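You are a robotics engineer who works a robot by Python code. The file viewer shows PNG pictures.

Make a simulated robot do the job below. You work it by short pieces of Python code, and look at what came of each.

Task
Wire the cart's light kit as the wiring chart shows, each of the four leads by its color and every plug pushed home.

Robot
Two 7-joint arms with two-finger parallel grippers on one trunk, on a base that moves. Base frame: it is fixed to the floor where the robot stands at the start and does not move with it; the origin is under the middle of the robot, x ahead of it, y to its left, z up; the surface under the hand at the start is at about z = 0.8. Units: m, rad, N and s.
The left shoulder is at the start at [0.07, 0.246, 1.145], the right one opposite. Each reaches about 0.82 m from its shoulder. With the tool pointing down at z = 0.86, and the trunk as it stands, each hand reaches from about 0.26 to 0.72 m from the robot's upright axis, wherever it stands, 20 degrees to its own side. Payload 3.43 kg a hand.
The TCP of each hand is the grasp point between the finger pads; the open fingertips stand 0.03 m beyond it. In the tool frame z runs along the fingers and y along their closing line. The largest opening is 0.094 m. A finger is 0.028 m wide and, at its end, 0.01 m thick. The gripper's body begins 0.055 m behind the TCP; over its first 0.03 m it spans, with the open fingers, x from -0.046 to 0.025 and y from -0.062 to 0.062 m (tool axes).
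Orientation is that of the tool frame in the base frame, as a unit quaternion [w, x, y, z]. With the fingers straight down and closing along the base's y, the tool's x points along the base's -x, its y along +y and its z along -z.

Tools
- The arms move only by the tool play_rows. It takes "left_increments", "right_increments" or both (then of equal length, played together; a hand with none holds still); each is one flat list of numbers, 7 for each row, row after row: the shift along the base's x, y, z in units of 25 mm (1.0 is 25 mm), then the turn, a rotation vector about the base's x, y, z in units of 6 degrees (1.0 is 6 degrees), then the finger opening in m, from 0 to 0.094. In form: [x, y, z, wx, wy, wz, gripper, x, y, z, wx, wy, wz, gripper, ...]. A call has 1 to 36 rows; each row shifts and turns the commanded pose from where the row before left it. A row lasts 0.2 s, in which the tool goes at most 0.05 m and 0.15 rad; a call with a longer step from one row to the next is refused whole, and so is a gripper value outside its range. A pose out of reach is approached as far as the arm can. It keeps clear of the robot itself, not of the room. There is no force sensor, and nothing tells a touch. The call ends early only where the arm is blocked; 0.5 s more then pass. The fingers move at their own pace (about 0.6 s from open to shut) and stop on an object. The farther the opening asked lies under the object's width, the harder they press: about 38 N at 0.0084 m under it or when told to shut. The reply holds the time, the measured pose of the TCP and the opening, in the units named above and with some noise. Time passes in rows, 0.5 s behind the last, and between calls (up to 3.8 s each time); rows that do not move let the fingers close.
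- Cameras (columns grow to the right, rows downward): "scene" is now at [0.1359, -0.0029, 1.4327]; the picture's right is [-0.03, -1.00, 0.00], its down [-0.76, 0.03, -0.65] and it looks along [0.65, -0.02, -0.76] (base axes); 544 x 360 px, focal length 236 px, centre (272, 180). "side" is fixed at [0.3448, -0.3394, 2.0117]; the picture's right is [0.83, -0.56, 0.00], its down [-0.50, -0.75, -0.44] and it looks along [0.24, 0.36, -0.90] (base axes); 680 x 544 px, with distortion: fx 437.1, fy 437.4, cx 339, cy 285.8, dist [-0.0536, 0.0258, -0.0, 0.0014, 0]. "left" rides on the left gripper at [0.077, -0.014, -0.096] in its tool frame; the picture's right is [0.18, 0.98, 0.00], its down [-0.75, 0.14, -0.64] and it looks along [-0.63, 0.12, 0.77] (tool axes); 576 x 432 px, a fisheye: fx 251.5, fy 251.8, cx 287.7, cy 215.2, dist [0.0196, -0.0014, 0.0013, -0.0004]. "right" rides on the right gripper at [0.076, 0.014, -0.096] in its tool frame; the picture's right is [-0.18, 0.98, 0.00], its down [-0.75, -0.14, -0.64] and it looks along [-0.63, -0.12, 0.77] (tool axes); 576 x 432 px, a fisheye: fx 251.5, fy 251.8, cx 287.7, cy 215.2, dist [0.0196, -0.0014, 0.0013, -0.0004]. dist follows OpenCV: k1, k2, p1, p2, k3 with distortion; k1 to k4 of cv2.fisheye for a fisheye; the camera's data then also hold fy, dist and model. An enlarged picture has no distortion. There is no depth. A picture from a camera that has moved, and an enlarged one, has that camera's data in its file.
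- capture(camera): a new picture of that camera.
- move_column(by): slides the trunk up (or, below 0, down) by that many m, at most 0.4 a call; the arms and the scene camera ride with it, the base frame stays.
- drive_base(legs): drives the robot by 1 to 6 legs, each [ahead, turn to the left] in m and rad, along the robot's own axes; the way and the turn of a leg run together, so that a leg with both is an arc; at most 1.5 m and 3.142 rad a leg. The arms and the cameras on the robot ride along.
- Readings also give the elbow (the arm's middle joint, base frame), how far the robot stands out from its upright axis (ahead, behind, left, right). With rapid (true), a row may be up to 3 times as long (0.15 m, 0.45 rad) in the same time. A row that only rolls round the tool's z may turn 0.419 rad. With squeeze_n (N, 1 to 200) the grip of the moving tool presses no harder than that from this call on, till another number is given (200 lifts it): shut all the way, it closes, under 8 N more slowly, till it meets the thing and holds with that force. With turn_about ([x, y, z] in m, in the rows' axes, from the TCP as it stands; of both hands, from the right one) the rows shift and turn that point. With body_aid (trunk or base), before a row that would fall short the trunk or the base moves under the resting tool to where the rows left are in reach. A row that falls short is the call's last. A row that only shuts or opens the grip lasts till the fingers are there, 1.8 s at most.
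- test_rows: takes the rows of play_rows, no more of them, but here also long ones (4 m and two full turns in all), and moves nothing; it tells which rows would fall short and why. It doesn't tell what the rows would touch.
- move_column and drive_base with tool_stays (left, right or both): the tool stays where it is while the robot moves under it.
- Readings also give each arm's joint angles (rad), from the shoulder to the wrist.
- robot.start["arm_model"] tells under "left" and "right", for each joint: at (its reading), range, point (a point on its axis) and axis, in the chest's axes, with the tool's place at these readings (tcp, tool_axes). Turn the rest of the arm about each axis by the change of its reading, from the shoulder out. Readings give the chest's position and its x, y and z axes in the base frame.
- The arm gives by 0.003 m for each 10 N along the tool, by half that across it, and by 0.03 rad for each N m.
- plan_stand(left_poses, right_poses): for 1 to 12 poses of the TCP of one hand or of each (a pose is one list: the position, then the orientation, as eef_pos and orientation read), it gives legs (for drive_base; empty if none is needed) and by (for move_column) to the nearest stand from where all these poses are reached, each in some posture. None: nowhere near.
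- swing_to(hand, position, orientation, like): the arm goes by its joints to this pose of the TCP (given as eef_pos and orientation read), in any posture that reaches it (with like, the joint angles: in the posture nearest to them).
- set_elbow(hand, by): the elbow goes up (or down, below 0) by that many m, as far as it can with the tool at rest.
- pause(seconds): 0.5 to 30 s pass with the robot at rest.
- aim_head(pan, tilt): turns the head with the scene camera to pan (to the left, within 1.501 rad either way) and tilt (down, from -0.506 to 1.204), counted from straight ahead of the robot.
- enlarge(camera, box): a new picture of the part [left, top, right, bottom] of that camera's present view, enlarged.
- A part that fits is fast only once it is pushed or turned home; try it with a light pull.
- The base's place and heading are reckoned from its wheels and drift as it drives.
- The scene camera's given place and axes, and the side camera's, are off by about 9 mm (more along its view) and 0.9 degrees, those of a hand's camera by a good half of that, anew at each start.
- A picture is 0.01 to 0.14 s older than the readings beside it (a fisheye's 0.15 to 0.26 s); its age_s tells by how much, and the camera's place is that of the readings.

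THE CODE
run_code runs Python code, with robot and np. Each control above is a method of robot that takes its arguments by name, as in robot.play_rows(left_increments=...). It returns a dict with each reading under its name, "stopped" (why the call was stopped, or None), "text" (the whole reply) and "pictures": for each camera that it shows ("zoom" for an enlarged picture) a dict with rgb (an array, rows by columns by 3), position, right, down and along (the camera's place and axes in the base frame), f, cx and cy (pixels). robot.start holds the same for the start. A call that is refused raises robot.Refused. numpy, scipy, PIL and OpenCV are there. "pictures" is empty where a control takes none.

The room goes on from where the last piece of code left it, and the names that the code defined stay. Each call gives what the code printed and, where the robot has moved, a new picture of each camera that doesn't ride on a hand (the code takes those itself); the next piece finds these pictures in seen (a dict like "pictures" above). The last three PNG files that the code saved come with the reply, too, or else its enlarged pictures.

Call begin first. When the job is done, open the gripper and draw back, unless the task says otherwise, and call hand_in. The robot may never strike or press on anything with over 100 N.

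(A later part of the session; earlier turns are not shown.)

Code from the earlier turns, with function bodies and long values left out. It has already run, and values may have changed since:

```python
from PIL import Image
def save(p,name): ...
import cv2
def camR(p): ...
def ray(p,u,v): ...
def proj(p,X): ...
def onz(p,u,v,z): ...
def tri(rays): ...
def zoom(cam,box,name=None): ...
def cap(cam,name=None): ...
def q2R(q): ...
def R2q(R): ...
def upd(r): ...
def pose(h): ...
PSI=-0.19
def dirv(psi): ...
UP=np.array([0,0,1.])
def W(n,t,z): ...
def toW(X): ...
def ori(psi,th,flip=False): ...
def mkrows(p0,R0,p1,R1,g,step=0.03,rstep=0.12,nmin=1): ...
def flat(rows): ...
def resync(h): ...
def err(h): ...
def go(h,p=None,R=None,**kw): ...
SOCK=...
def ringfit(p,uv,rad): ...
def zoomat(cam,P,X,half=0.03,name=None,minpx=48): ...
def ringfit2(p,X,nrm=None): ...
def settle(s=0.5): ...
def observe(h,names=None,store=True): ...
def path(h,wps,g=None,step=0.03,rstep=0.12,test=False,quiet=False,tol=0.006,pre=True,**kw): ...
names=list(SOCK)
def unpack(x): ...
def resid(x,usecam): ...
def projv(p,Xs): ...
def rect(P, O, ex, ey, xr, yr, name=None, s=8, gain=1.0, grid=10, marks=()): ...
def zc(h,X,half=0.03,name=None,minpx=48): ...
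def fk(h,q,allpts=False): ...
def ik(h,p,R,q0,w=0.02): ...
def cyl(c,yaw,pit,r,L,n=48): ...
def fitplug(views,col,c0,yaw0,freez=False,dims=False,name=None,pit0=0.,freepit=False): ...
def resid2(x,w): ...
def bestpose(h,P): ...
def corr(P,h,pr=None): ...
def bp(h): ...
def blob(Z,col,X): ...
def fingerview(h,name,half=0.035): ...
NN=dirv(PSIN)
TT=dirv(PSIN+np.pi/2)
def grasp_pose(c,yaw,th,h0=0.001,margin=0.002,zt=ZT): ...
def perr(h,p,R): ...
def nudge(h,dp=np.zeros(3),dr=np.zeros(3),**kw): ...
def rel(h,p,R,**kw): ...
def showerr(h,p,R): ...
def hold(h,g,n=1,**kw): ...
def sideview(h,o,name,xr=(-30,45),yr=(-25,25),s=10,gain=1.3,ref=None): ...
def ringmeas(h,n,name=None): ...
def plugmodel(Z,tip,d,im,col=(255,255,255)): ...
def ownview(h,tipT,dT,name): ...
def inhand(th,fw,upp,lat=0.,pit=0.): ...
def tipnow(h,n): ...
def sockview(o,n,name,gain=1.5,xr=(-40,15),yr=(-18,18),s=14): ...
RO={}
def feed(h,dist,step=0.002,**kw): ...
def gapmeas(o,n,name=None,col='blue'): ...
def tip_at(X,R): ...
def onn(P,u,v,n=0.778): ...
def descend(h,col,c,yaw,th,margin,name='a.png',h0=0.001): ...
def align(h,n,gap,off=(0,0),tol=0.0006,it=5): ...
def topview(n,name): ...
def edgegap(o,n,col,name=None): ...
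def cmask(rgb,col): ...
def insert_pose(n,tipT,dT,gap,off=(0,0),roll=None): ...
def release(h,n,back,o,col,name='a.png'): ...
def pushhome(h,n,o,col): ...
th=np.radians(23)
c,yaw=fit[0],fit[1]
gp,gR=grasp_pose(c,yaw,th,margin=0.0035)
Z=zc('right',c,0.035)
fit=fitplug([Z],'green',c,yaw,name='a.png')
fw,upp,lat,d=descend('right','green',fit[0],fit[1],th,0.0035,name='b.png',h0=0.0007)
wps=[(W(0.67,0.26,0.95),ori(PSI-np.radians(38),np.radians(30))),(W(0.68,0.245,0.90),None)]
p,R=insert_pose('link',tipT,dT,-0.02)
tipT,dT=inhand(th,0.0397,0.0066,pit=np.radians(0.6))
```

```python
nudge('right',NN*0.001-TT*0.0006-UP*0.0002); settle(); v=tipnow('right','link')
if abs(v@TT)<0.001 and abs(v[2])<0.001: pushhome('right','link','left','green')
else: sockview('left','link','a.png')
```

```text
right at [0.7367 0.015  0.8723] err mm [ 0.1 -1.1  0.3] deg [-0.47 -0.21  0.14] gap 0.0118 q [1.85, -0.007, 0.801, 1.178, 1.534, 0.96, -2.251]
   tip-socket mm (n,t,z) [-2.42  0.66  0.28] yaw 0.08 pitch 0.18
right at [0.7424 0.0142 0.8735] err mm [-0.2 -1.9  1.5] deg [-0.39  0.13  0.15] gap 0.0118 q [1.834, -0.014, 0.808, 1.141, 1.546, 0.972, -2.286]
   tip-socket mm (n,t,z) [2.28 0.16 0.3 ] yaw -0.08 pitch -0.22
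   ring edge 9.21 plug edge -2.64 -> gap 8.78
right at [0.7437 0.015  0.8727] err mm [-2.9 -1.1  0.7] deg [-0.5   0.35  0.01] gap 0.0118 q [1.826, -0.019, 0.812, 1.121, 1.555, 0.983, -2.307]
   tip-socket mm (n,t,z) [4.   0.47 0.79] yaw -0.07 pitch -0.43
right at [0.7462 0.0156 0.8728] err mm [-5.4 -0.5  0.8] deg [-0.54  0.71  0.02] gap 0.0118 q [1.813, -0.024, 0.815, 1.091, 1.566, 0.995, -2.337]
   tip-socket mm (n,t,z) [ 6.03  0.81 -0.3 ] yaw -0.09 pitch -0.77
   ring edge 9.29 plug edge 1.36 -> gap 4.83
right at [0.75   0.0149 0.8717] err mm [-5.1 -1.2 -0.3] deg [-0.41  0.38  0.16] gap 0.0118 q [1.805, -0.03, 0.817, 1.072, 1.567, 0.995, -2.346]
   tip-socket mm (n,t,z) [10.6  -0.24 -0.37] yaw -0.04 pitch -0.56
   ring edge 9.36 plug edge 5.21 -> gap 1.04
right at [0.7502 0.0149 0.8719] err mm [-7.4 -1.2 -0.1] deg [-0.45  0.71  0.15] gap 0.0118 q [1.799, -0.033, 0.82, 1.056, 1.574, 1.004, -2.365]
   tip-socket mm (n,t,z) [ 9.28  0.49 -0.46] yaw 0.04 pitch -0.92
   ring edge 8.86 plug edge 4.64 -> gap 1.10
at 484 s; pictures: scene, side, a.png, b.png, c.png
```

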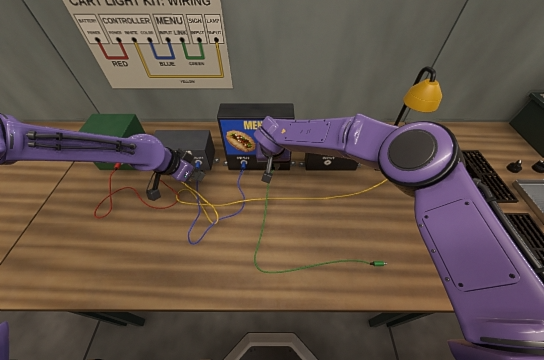

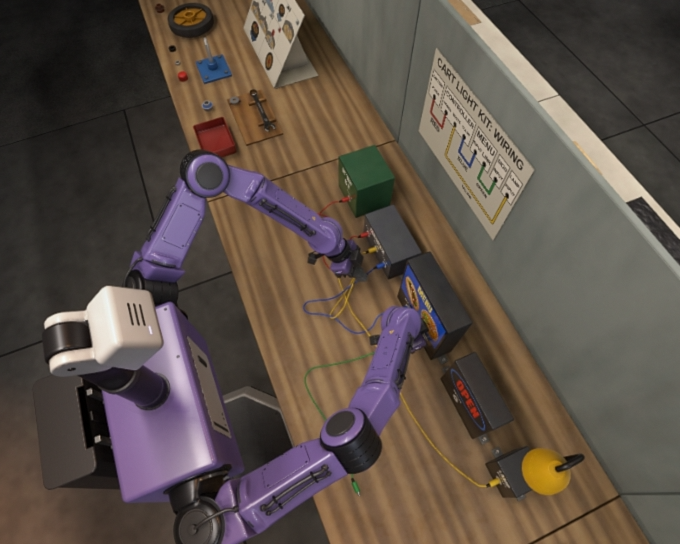

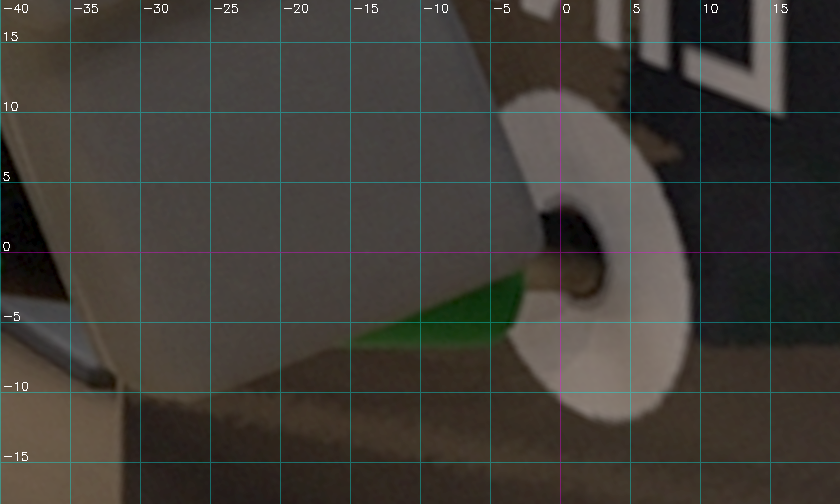

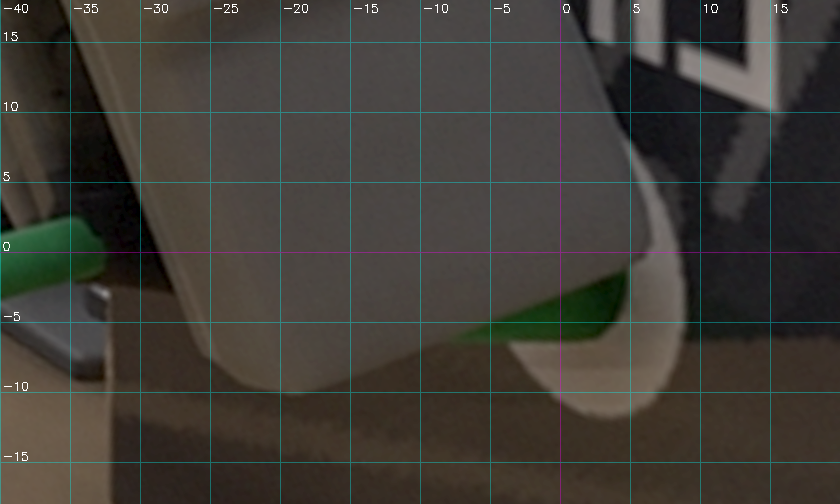

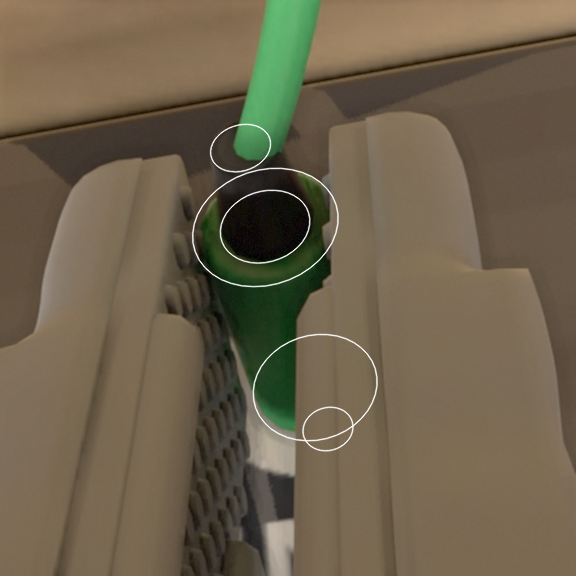

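```python
release('right','link',0.0073,'left','green','a.png')
go('left',W(0.66,0.25,0.96),tol=0.008)
path('right',[(W(0.66,0.0,0.95),None),(W(0.48,-0.22,0.93),ori(PSI-np.radians(55),np.radians(8)))],tol=0.008); settle()
g2=onz(seen['scene'],378,264,0.8065)+W(0,-0.007,0); g2=W(0.449,-0.26,0.8065)
Z=zc('right',g2,0.04); fit=fitplug([Z],'green',g2,PSI-np.radians(90))
c,yaw=fit[0],fit[1]
gp,gR=grasp_pose(c,yaw,th,margin=0.0035)
go('right',gp+UP*0.03,gR,tol=0.008); settle()
Z=zc('right',c,0.035); fit=fitplug([Z],'green',c,yaw)
fw,upp,lat,d=descend('right','green',fit[0],fit[1],th,0.0035,name='b.png',h0=0.0005)
tipT,dT=inhand(th,fw,upp,lat); ownview('right',tipT,dT,'c.png')
```

```text
right at [0.7499 0.0149 0.8714] err mm [ 1.1 -1.2 -0.6] deg [-0.47  0.01  0.02] gap 0.0118 q [1.815, -0.024, 0.813, 1.096, 1.553, 0.984, -2.32]
   tip-socket mm (n,t,z) [10.01  0.23  0.36] yaw -0.12 pitch -0.08
right at [0.7498 0.0149 0.8714] err mm [-1.  -1.2 -0.6] deg [-0.48 -0.1   0.13] gap 0.0118 q [1.813, -0.024, 0.813, 1.093, 1.552, 0.983, -2.321]
right gap 0.0266
right at [0.7312 0.0157 0.9089] err mm [ 0.4 -0.2  1.9] deg [-0.4  -0.21  0.38] gap 0.0266 q [1.936, 0.014, 0.815, 1.244, 1.564, 0.998, -2.265]
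   ring edge 7.93 plug edge 6.36 -> gap -1.52
left at [0.6597 0.2488 0.9591] err mm [-0.3 -1.2 -0.9] deg [-0.2   0.06  0.43] gap 0.0002 q [2.503, 0.614, 0.281, 1.902, -0.634, -0.424, -0.145]
right at [ 0.481  -0.2219  0.9289] err mm [ 1.  -1.9 -1.1] deg [-0.09  0.11  0.09] gap 0.0266 q [2.62, 0.75, 0.361, 2.368, 1.456, 1.115, -1.346]
green centre [ 0.449  -0.2674  0.8065] yaw -88.7 pit 0.0 r 0.0065 L 0.026 rms [0.32]
right at [ 0.4499 -0.2521  0.8639] err mm [ 1.3  0.2 -0.2] deg [-0.02  0.13  0.03] gap 0.0266 q [2.379, 0.536, 0.342, 2.361, 1.234, 1.19, -0.508]
green centre [ 0.45   -0.2661  0.8065] yaw -89.0 pit 0.0 r 0.0065 L 0.026 rms [0.43]
right at [ 0.4487 -0.2516  0.8398] err mm [ 0.2 -1.1  0.6] deg [-0.48  0.28  0.3 ] gap 0.0266 q [2.276, 0.501, 0.353, 2.321, 1.18, 1.168, -0.429]
   left to go mm [ 0.9  1.1 -6.3] deg [ 0.5  -0.12 -0.07]
green centre [ 0.4489 -0.2681  0.8065] yaw -88.9 pit 0.0 r 0.0065 L 0.026 rms [0.32]
right at [ 0.4491 -0.2533  0.8349] err mm [ 0.9 -2.   2. ] deg [-0.13  0.14  0.21] gap 0.0266 q [2.258, 0.506, 0.347, 2.313, 1.166, 1.152, -0.421]
   left to go mm [-0.8 -0.3 -0.7] deg [-0.03 -0.03  0.1 ]
green centre [ 0.449  -0.2685  0.8065] yaw -88.8 pit 0.0 r 0.0065 L 0.026 rms [0.29]
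   pin tip from rear corner: fw 39.9 up 5.3 lat -0.6
at 499 s; pictures: scene, side, a.png, b.png, c.png
```

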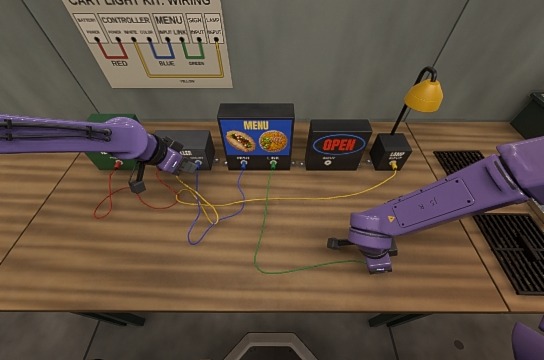

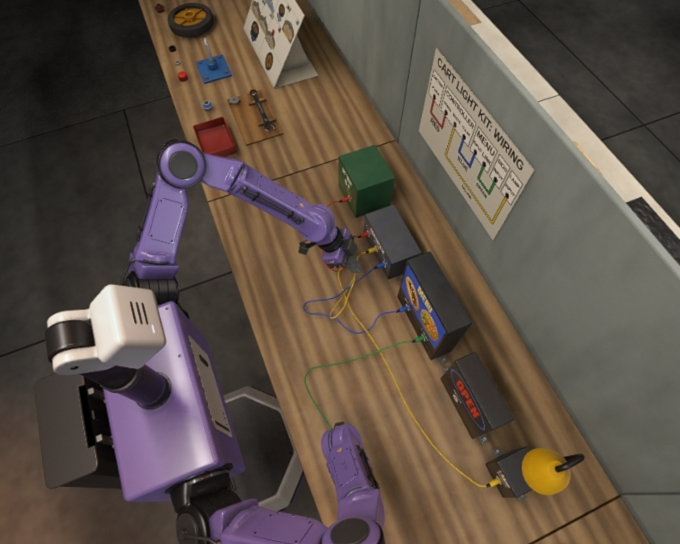

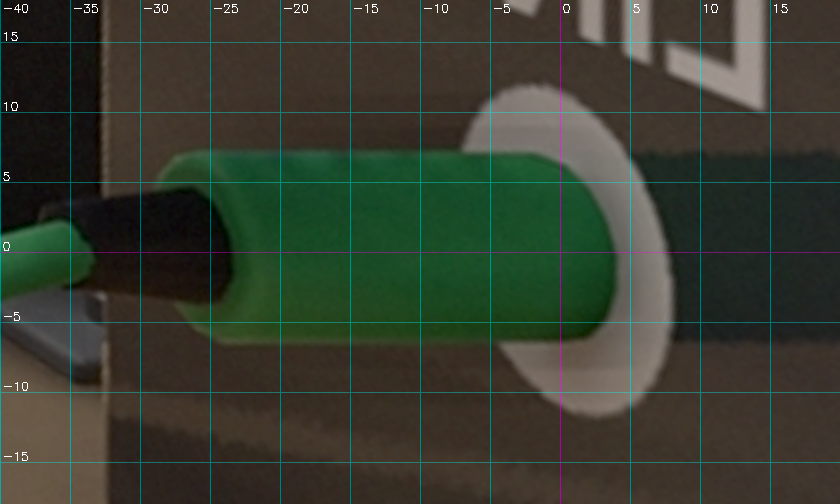

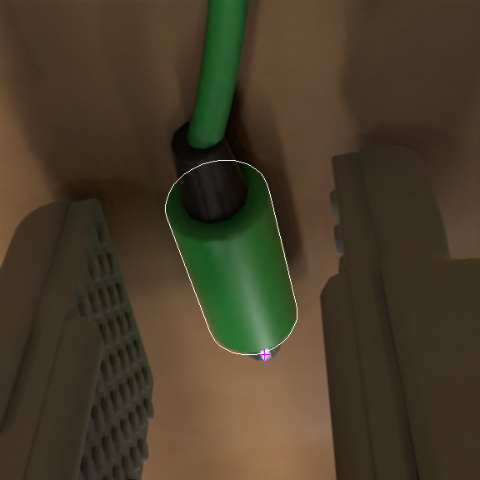

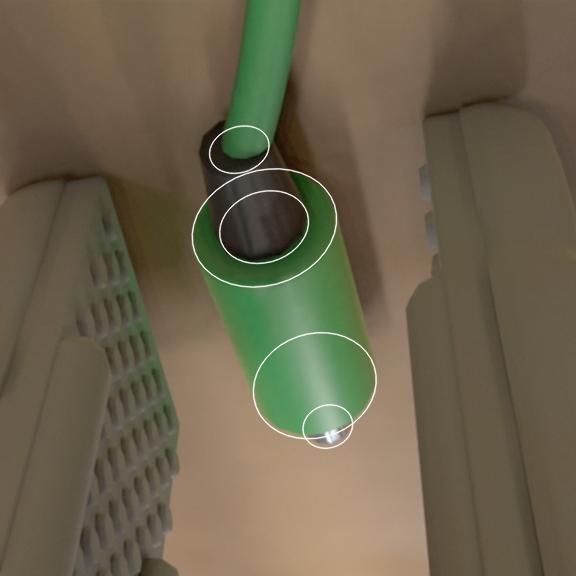

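```python
nudge('right',-UP*0.0007); settle()
hold('right',0.0,3,squeeze_n=30); resync('right')
nudge('right',UP*0.06,step=0.01)
tipT,dT=inhand(th,0.0398,0.0063)
p,R=insert_pose('sign',tipT,dT,0.045,off=(-0.045,0.008))
path('right',[(W(0.56,-0.23,0.905),ori(PSI-np.radians(50),th)),(W(0.65,-0.215,0.895),ori(PSI-np.radians(12),th)),(p,R)],step=0.015,rstep=0.08,tol=0.008); settle()
X1=ringmeas('right','sign')
wps=[(W(0.67,0.07,0.95),ori(PSI-np.radians(38),np.radians(30))),(W(0.675,0.06,0.90),None)]
path('left',wps,tol=0.008); settle(); cap('left','a.png'); RO[('left','sign')]=ringmeas('left','sign')
p,R=insert_pose('sign',tipT,dT,0.03,off=(0,0.003)); rel('right',p,R,step=0.015,tol=0.008); settle()
sideview('right','left','b.png',xr=(-20,50),yr=(-15,30)); ownview('right',tipT,dT,'c.png')
p,R=insert_pose('sign',tipT,dT,-0.02); go('right',p,R,test=True)
```

```text
right at [ 0.449  -0.2533  0.8349] err mm [ 0.8 -1.9  2.7] deg [-0.31  0.14  0.29] gap 0.027 q [2.258, 0.506, 0.346, 2.313, 1.164, 1.152, -0.417]
right gap 0.0116
right at [ 0.449  -0.2523  0.8914] err mm [ 0.1 -1.6 -1. ] deg [ 0.09  0.07 -0.09] gap 0.0116 q [2.48, 0.562, 0.349, 2.395, 1.297, 1.241, -0.583]
right at [ 0.6959 -0.218   0.8801] err mm [ 0.7 -2.4  0.3] deg [-0.16  0.16 -0.09] gap 0.0116 q [2.161, 0.543, 0.49, 1.712, 1.475, 0.679, -2.283]
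right sign ring off mm [ 0.   -0.65 -0.16] r 11.07
left at [0.6737 0.0612 0.8999] err mm [-1.3  1.2 -0.1] deg [-0.23 -0.08  0.39] gap 0.0002 q [2.271, -0.016, 0.407, 1.707, -0.515, -0.161, 0.122]
left sign ring off mm [-0.    1.23  2.12] r 10.95
right at [ 0.7088 -0.1691  0.8737] err mm [-0.7 -0.9 -0.6] deg [-0.32  0.34 -0.23] gap 0.0116 q [2.086, 0.421, 0.56, 1.628, 1.487, 0.71, -2.225]
TEST right every row is in reach
at 513 s; pictures: scene, side, a.png, b.png, c.png
```

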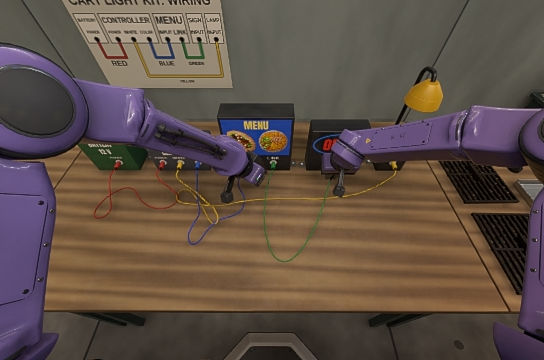

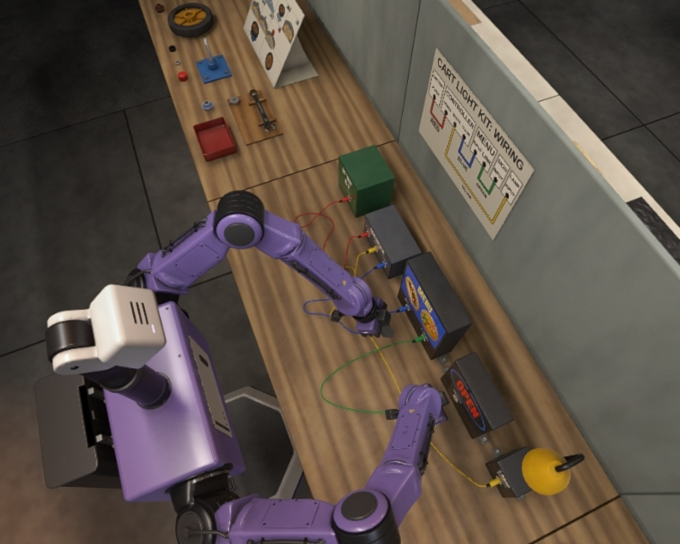

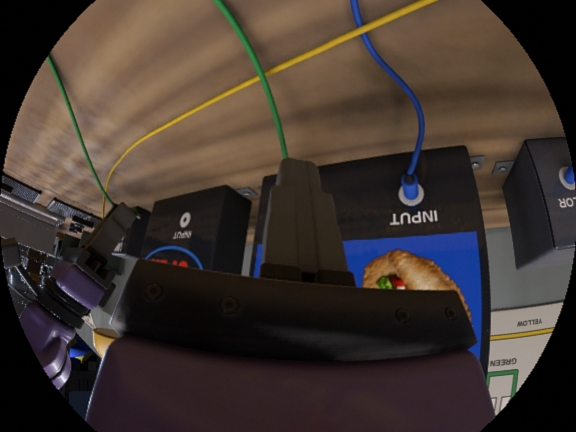

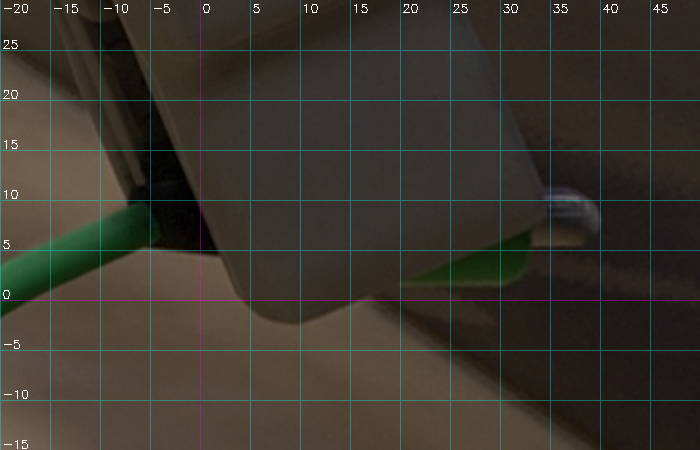

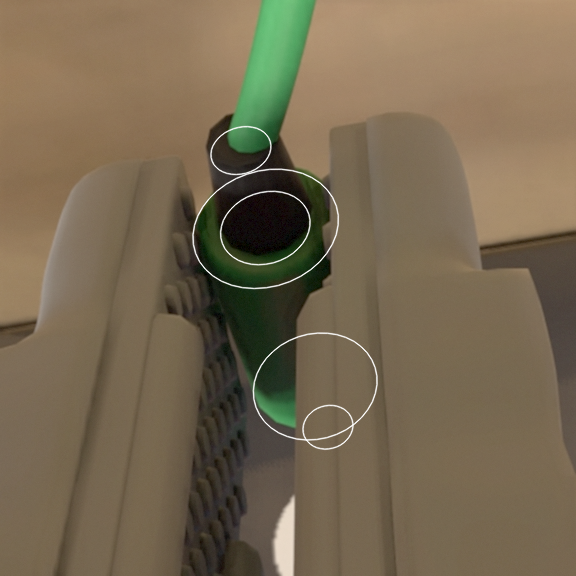

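```python
tipT,dT=inhand(th,0.0389,0.0061)
align('right','sign',0.014,(-0.0003,0),tol=0.001,it=2)
align('right','sign',0.004,(-0.0003,0),tol=0.0007)
sockview('left','sign','a.png')
```

```text
tip-socket mm (n,t,z) [-13.01  -1.79   0.7 ] yaw -0.17 pitch -0.2
   tip-socket mm (n,t,z) [-13.97  -0.62   0.53] yaw -0.16 pitch -0.17
   tip-socket mm (n,t,z) [-3.27 -0.34  0.42] yaw -0.13 pitch -0.27
   ring off [-0.    1.39  1.42]
at 517 s; pictures: scene, side, a.png
```

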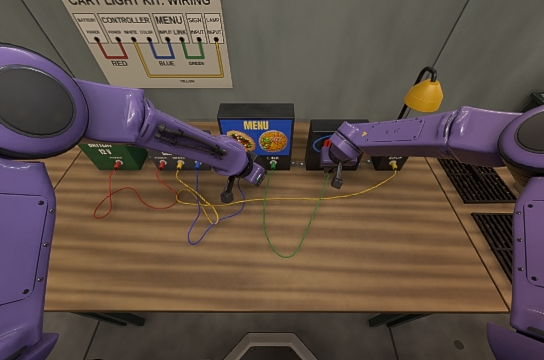

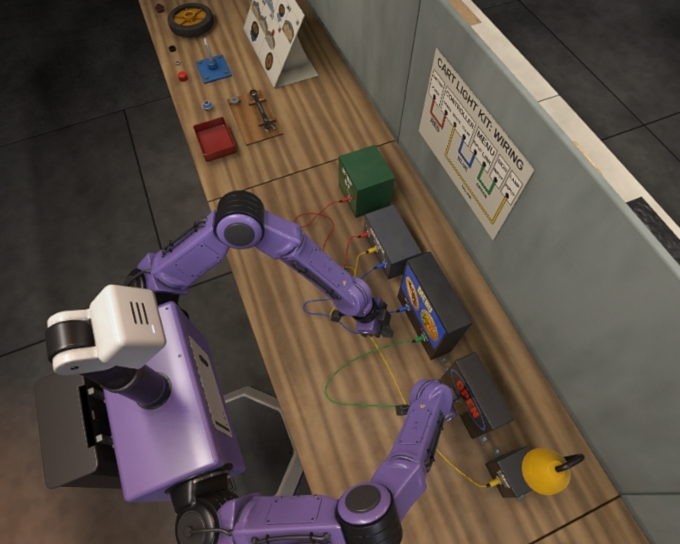

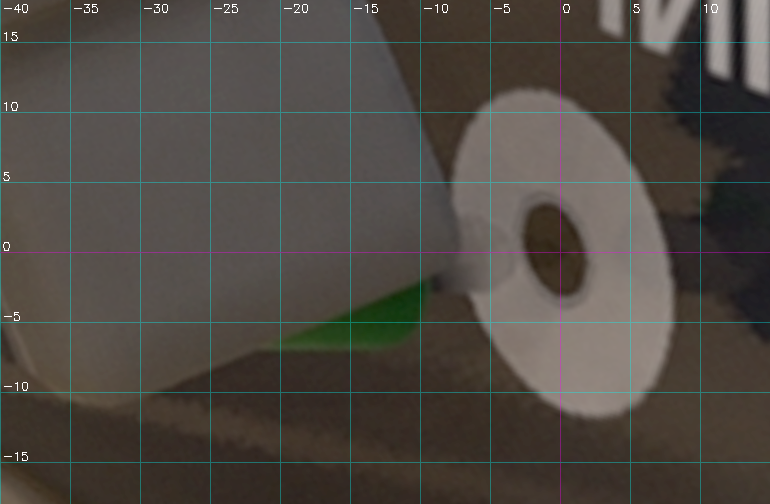

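```python
pushhome('right','sign','left','green')
```

```text
right at [ 0.7424 -0.1694  0.8714] err mm [ 0.1 -1.3 -0.2] deg [-0.2   0.58 -0.32] gap 0.0116 q [1.995, 0.394, 0.616, 1.454, 1.576, 0.752, -2.388]
   tip-socket mm (n,t,z) [ 1.8   0.33 -0.44] yaw -0.17 pitch -0.38
   ring edge 9.07 plug edge -3.64 -> gap 9.54
right at [ 0.7456 -0.1718  0.8713] err mm [-0.7 -3.7 -0.3] deg [-0.31  0.8  -0.46] gap 0.0116 q [1.986, 0.389, 0.621, 1.436, 1.585, 0.759, -2.402]
   tip-socket mm (n,t,z) [ 4.7  -1.37 -0.98] yaw -0.37 pitch -0.51
right at [ 0.7469 -0.1701  0.8715] err mm [-4.4 -2.  -0.1] deg [-0.37  0.93 -0.23] gap 0.0116 q [1.977, 0.387, 0.63, 1.419, 1.599, 0.77, -2.428]
   tip-socket mm (n,t,z) [ 5.6  -0.26 -1.1 ] yaw -0.18 pitch -0.79
   ring edge 9.43 plug edge 0.50 -> gap 5.72
right at [ 0.7506 -0.1708  0.8729] err mm [-4.2 -2.7  1.3] deg [-0.38  1.04 -0.23] gap 0.0116 q [1.965, 0.384, 0.639, 1.395, 1.611, 0.778, -2.452]
   tip-socket mm (n,t,z) [ 9.84 -1.01  0.34] yaw -0.17 pitch -0.88
   ring edge 9.50 plug edge 5.00 -> gap 1.30
right at [ 0.7507 -0.1708  0.8729] err mm [-6.6 -2.7  1.3] deg [-0.42  1.4  -0.23] gap 0.0116 q [1.962, 0.384, 0.641, 1.388, 1.616, 0.782, -2.463]
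   tip-socket mm (n,t,z) [ 9.82 -1.14  0.09] yaw -0.18 pitch -1.15
   ring edge 9.00 plug edge 4.50 -> gap 1.28
at 523 s; pictures: scene, side, a.png, b.png, c.png
```

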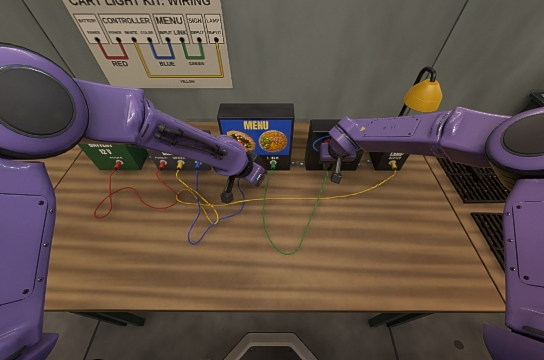

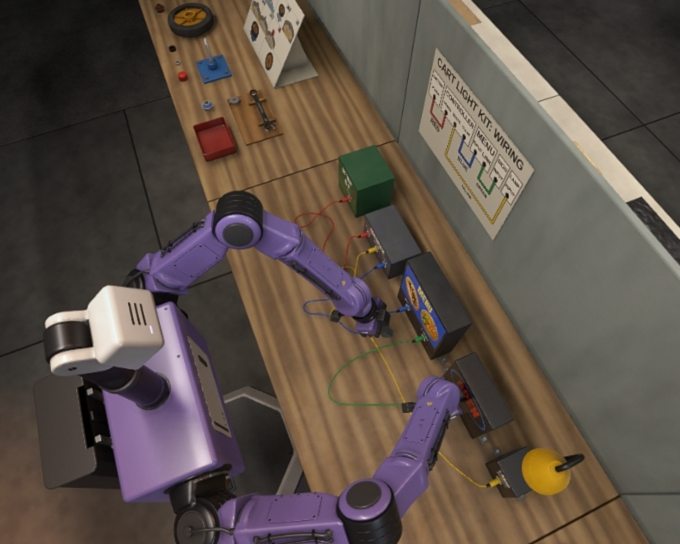

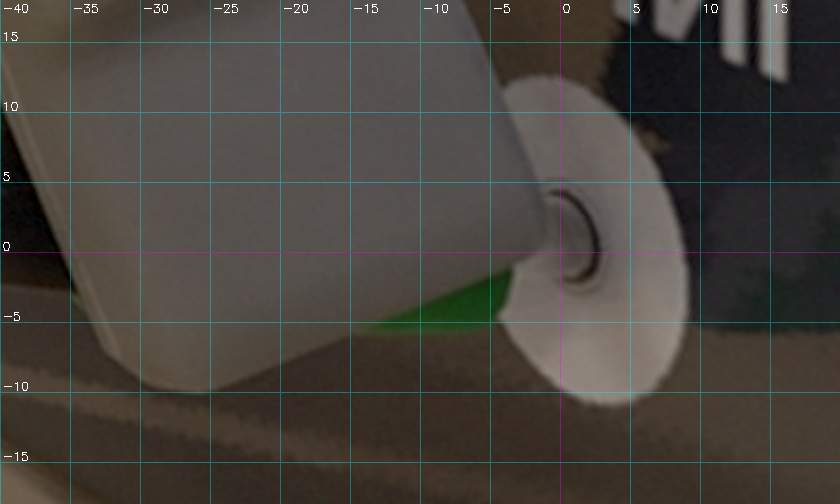

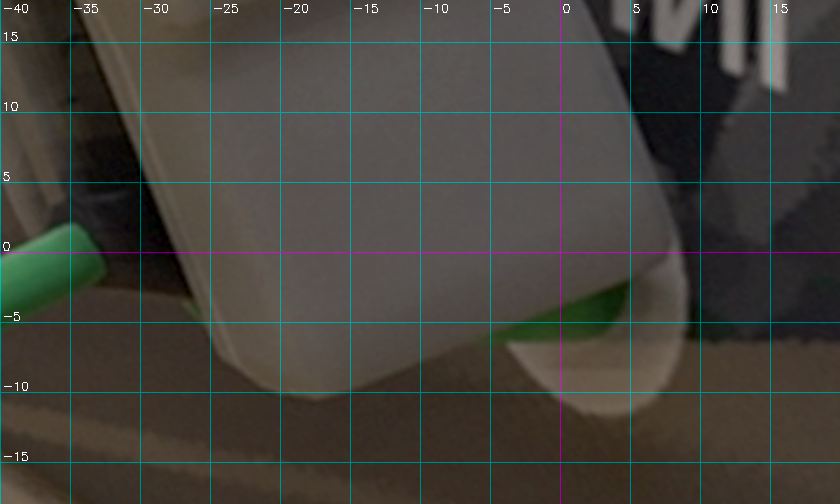

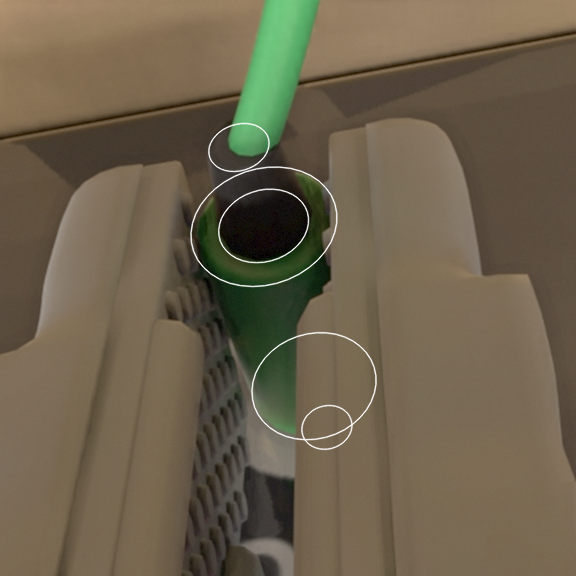

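```python
release('right','sign',0.007,'left','green','a.png')
go('right',W(0.66,-0.19,0.96),tol=0.008); go('left',W(0.65,0.08,0.97),tol=0.008)
go('right',W(0.50,-0.28,1.05),ori(PSI-np.radians(10),np.radians(5)),g=0.094,tol=0.008)
go('left',W(0.50,0.36,1.05),ori(PSI,np.radians(5)),g=0.094,tol=0.008)
settle(2.0)
D=cap('side'); tiles=[]
for n in names:
    uv=proj(D,SOCK[n]); Z=zoom('side',[uv[0]-56,uv[1]-45,uv[0]+56,uv[1]+45])
    im,raw=rect(Z,SOCK[n],-TT,NN,(-25,25),(-45,25),None,s=6)
    raw=(255*(raw/255.)**(1/1.5)).astype(np.uint8); cv2.putText(raw,n,(5,20),0,0.7,(255,255,255),2); tiles.append(raw)
Image.fromarray(np.vstack([np.hstack(tiles[:4]),np.hstack(tiles[4:])])).save('b.png')
```

```text
right at [ 0.7504 -0.1708  0.8725] err mm [ 1.6 -2.7  0.9] deg [-0.39  0.45 -0.48] gap 0.0116 q [1.976, 0.386, 0.63, 1.415, 1.59, 0.763, -2.417]
   tip-socket mm (n,t,z) [10.09 -0.46  0.02] yaw -0.37 pitch -0.26
right at [ 0.7503 -0.1708  0.8725] err mm [-0.5 -2.7  0.9] deg [-0.39  0.45 -0.48] gap 0.0116 q [1.974, 0.386, 0.632, 1.412, 1.59, 0.763, -2.419]
right gap 0.0267
right at [ 0.7308 -0.1699  0.9081] err mm [ 0.1 -1.7  1.5] deg [-0.34 -0.13 -0.48] gap 0.0267 q [2.108, 0.426, 0.604, 1.555, 1.576, 0.784, -2.375]
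   ring edge 8.71 plug edge 7.21 -> gap -1.68
right at [ 0.6593 -0.1923  0.9583] err mm [-0.7 -2.3 -1.7] deg [-0.16  0.11 -0.33] gap 0.0267 q [2.402, 0.578, 0.51, 1.909, 1.511, 0.827, -2.295]
left at [0.6496 0.0791 0.9684] err mm [-0.4 -0.9 -1.6] deg [-0.34 -0.05  0.37] gap 0.0002 q [2.487, 0.099, 0.438, 1.873, -0.476, -0.264, 0.127]
right at [ 0.4977 -0.2808  1.0494] err mm [-2.3 -0.8 -0.6] deg [ 0.    0.21 -0.34] gap 0.0941 q [2.964, 1.211, 0.387, 2.251, 1.363, 1.74, -2.719]
left at [0.4982 0.3612 1.0497] err mm [-1.8  1.2 -0.3] deg [-0.33 -0.1   0.31] gap 0.0937 q [2.981, 1.442, 0.419, 2.213, -0.714, -1.986, 1.347]
at 538 s; pictures: scene, side, a.png, b.png
```

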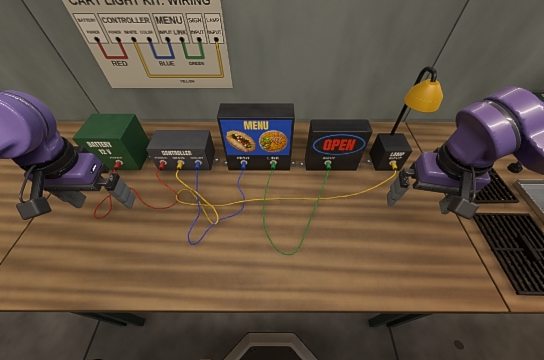

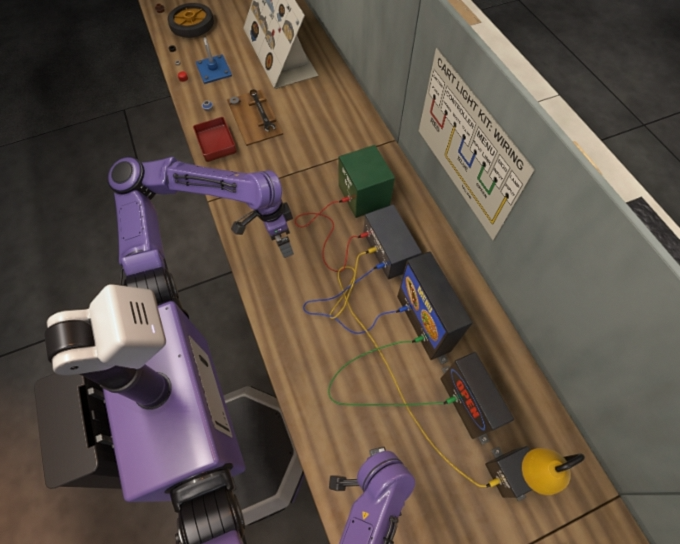

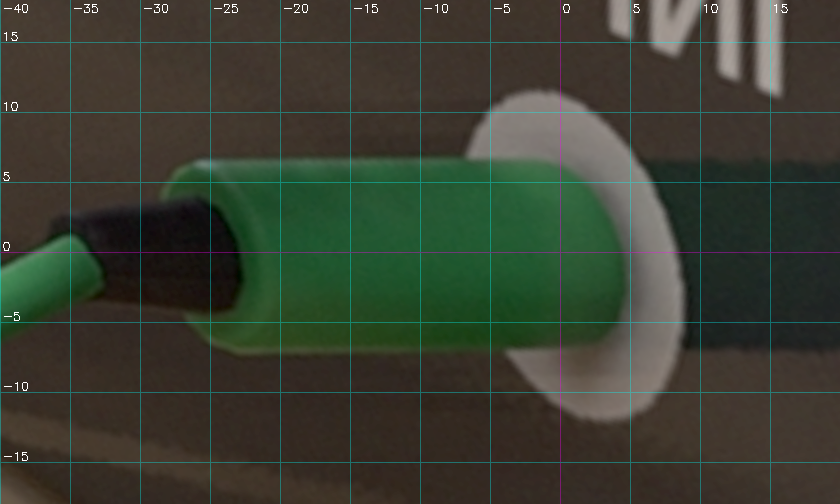

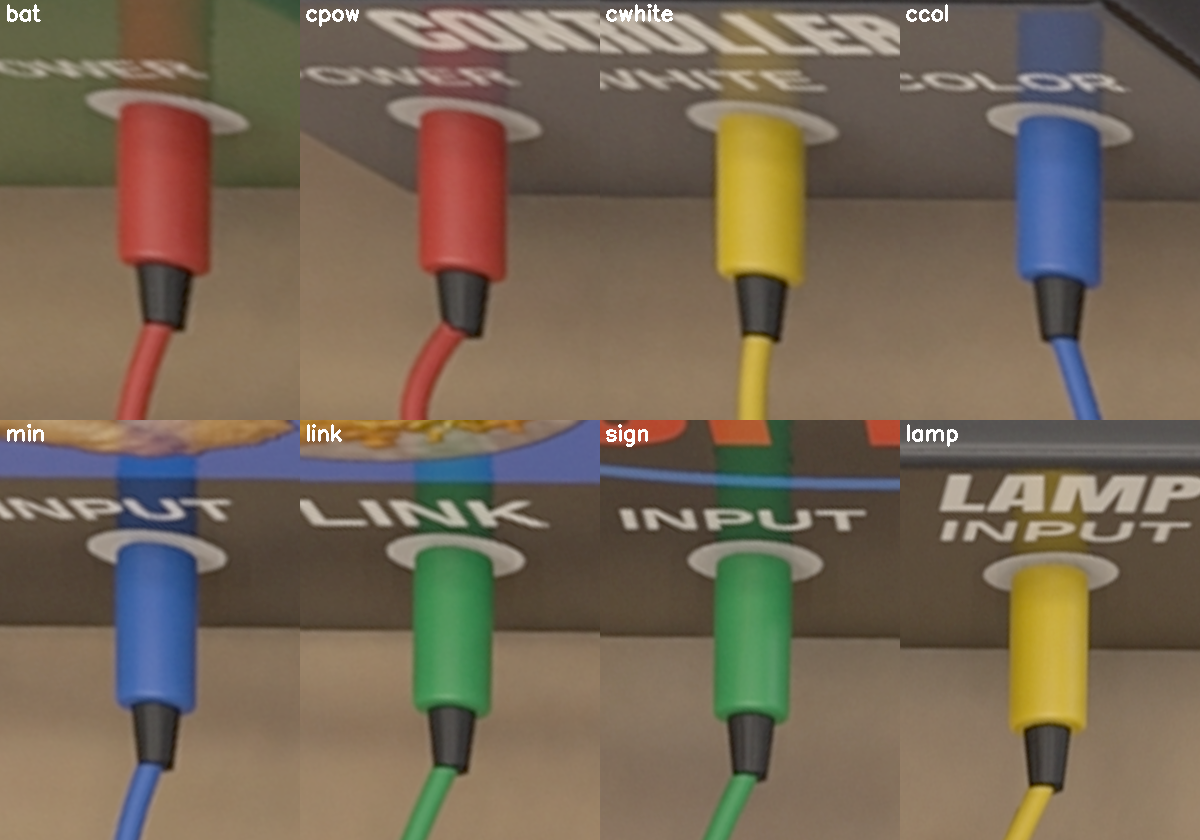

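Request:
hand_in()

```text
Handed in.
```

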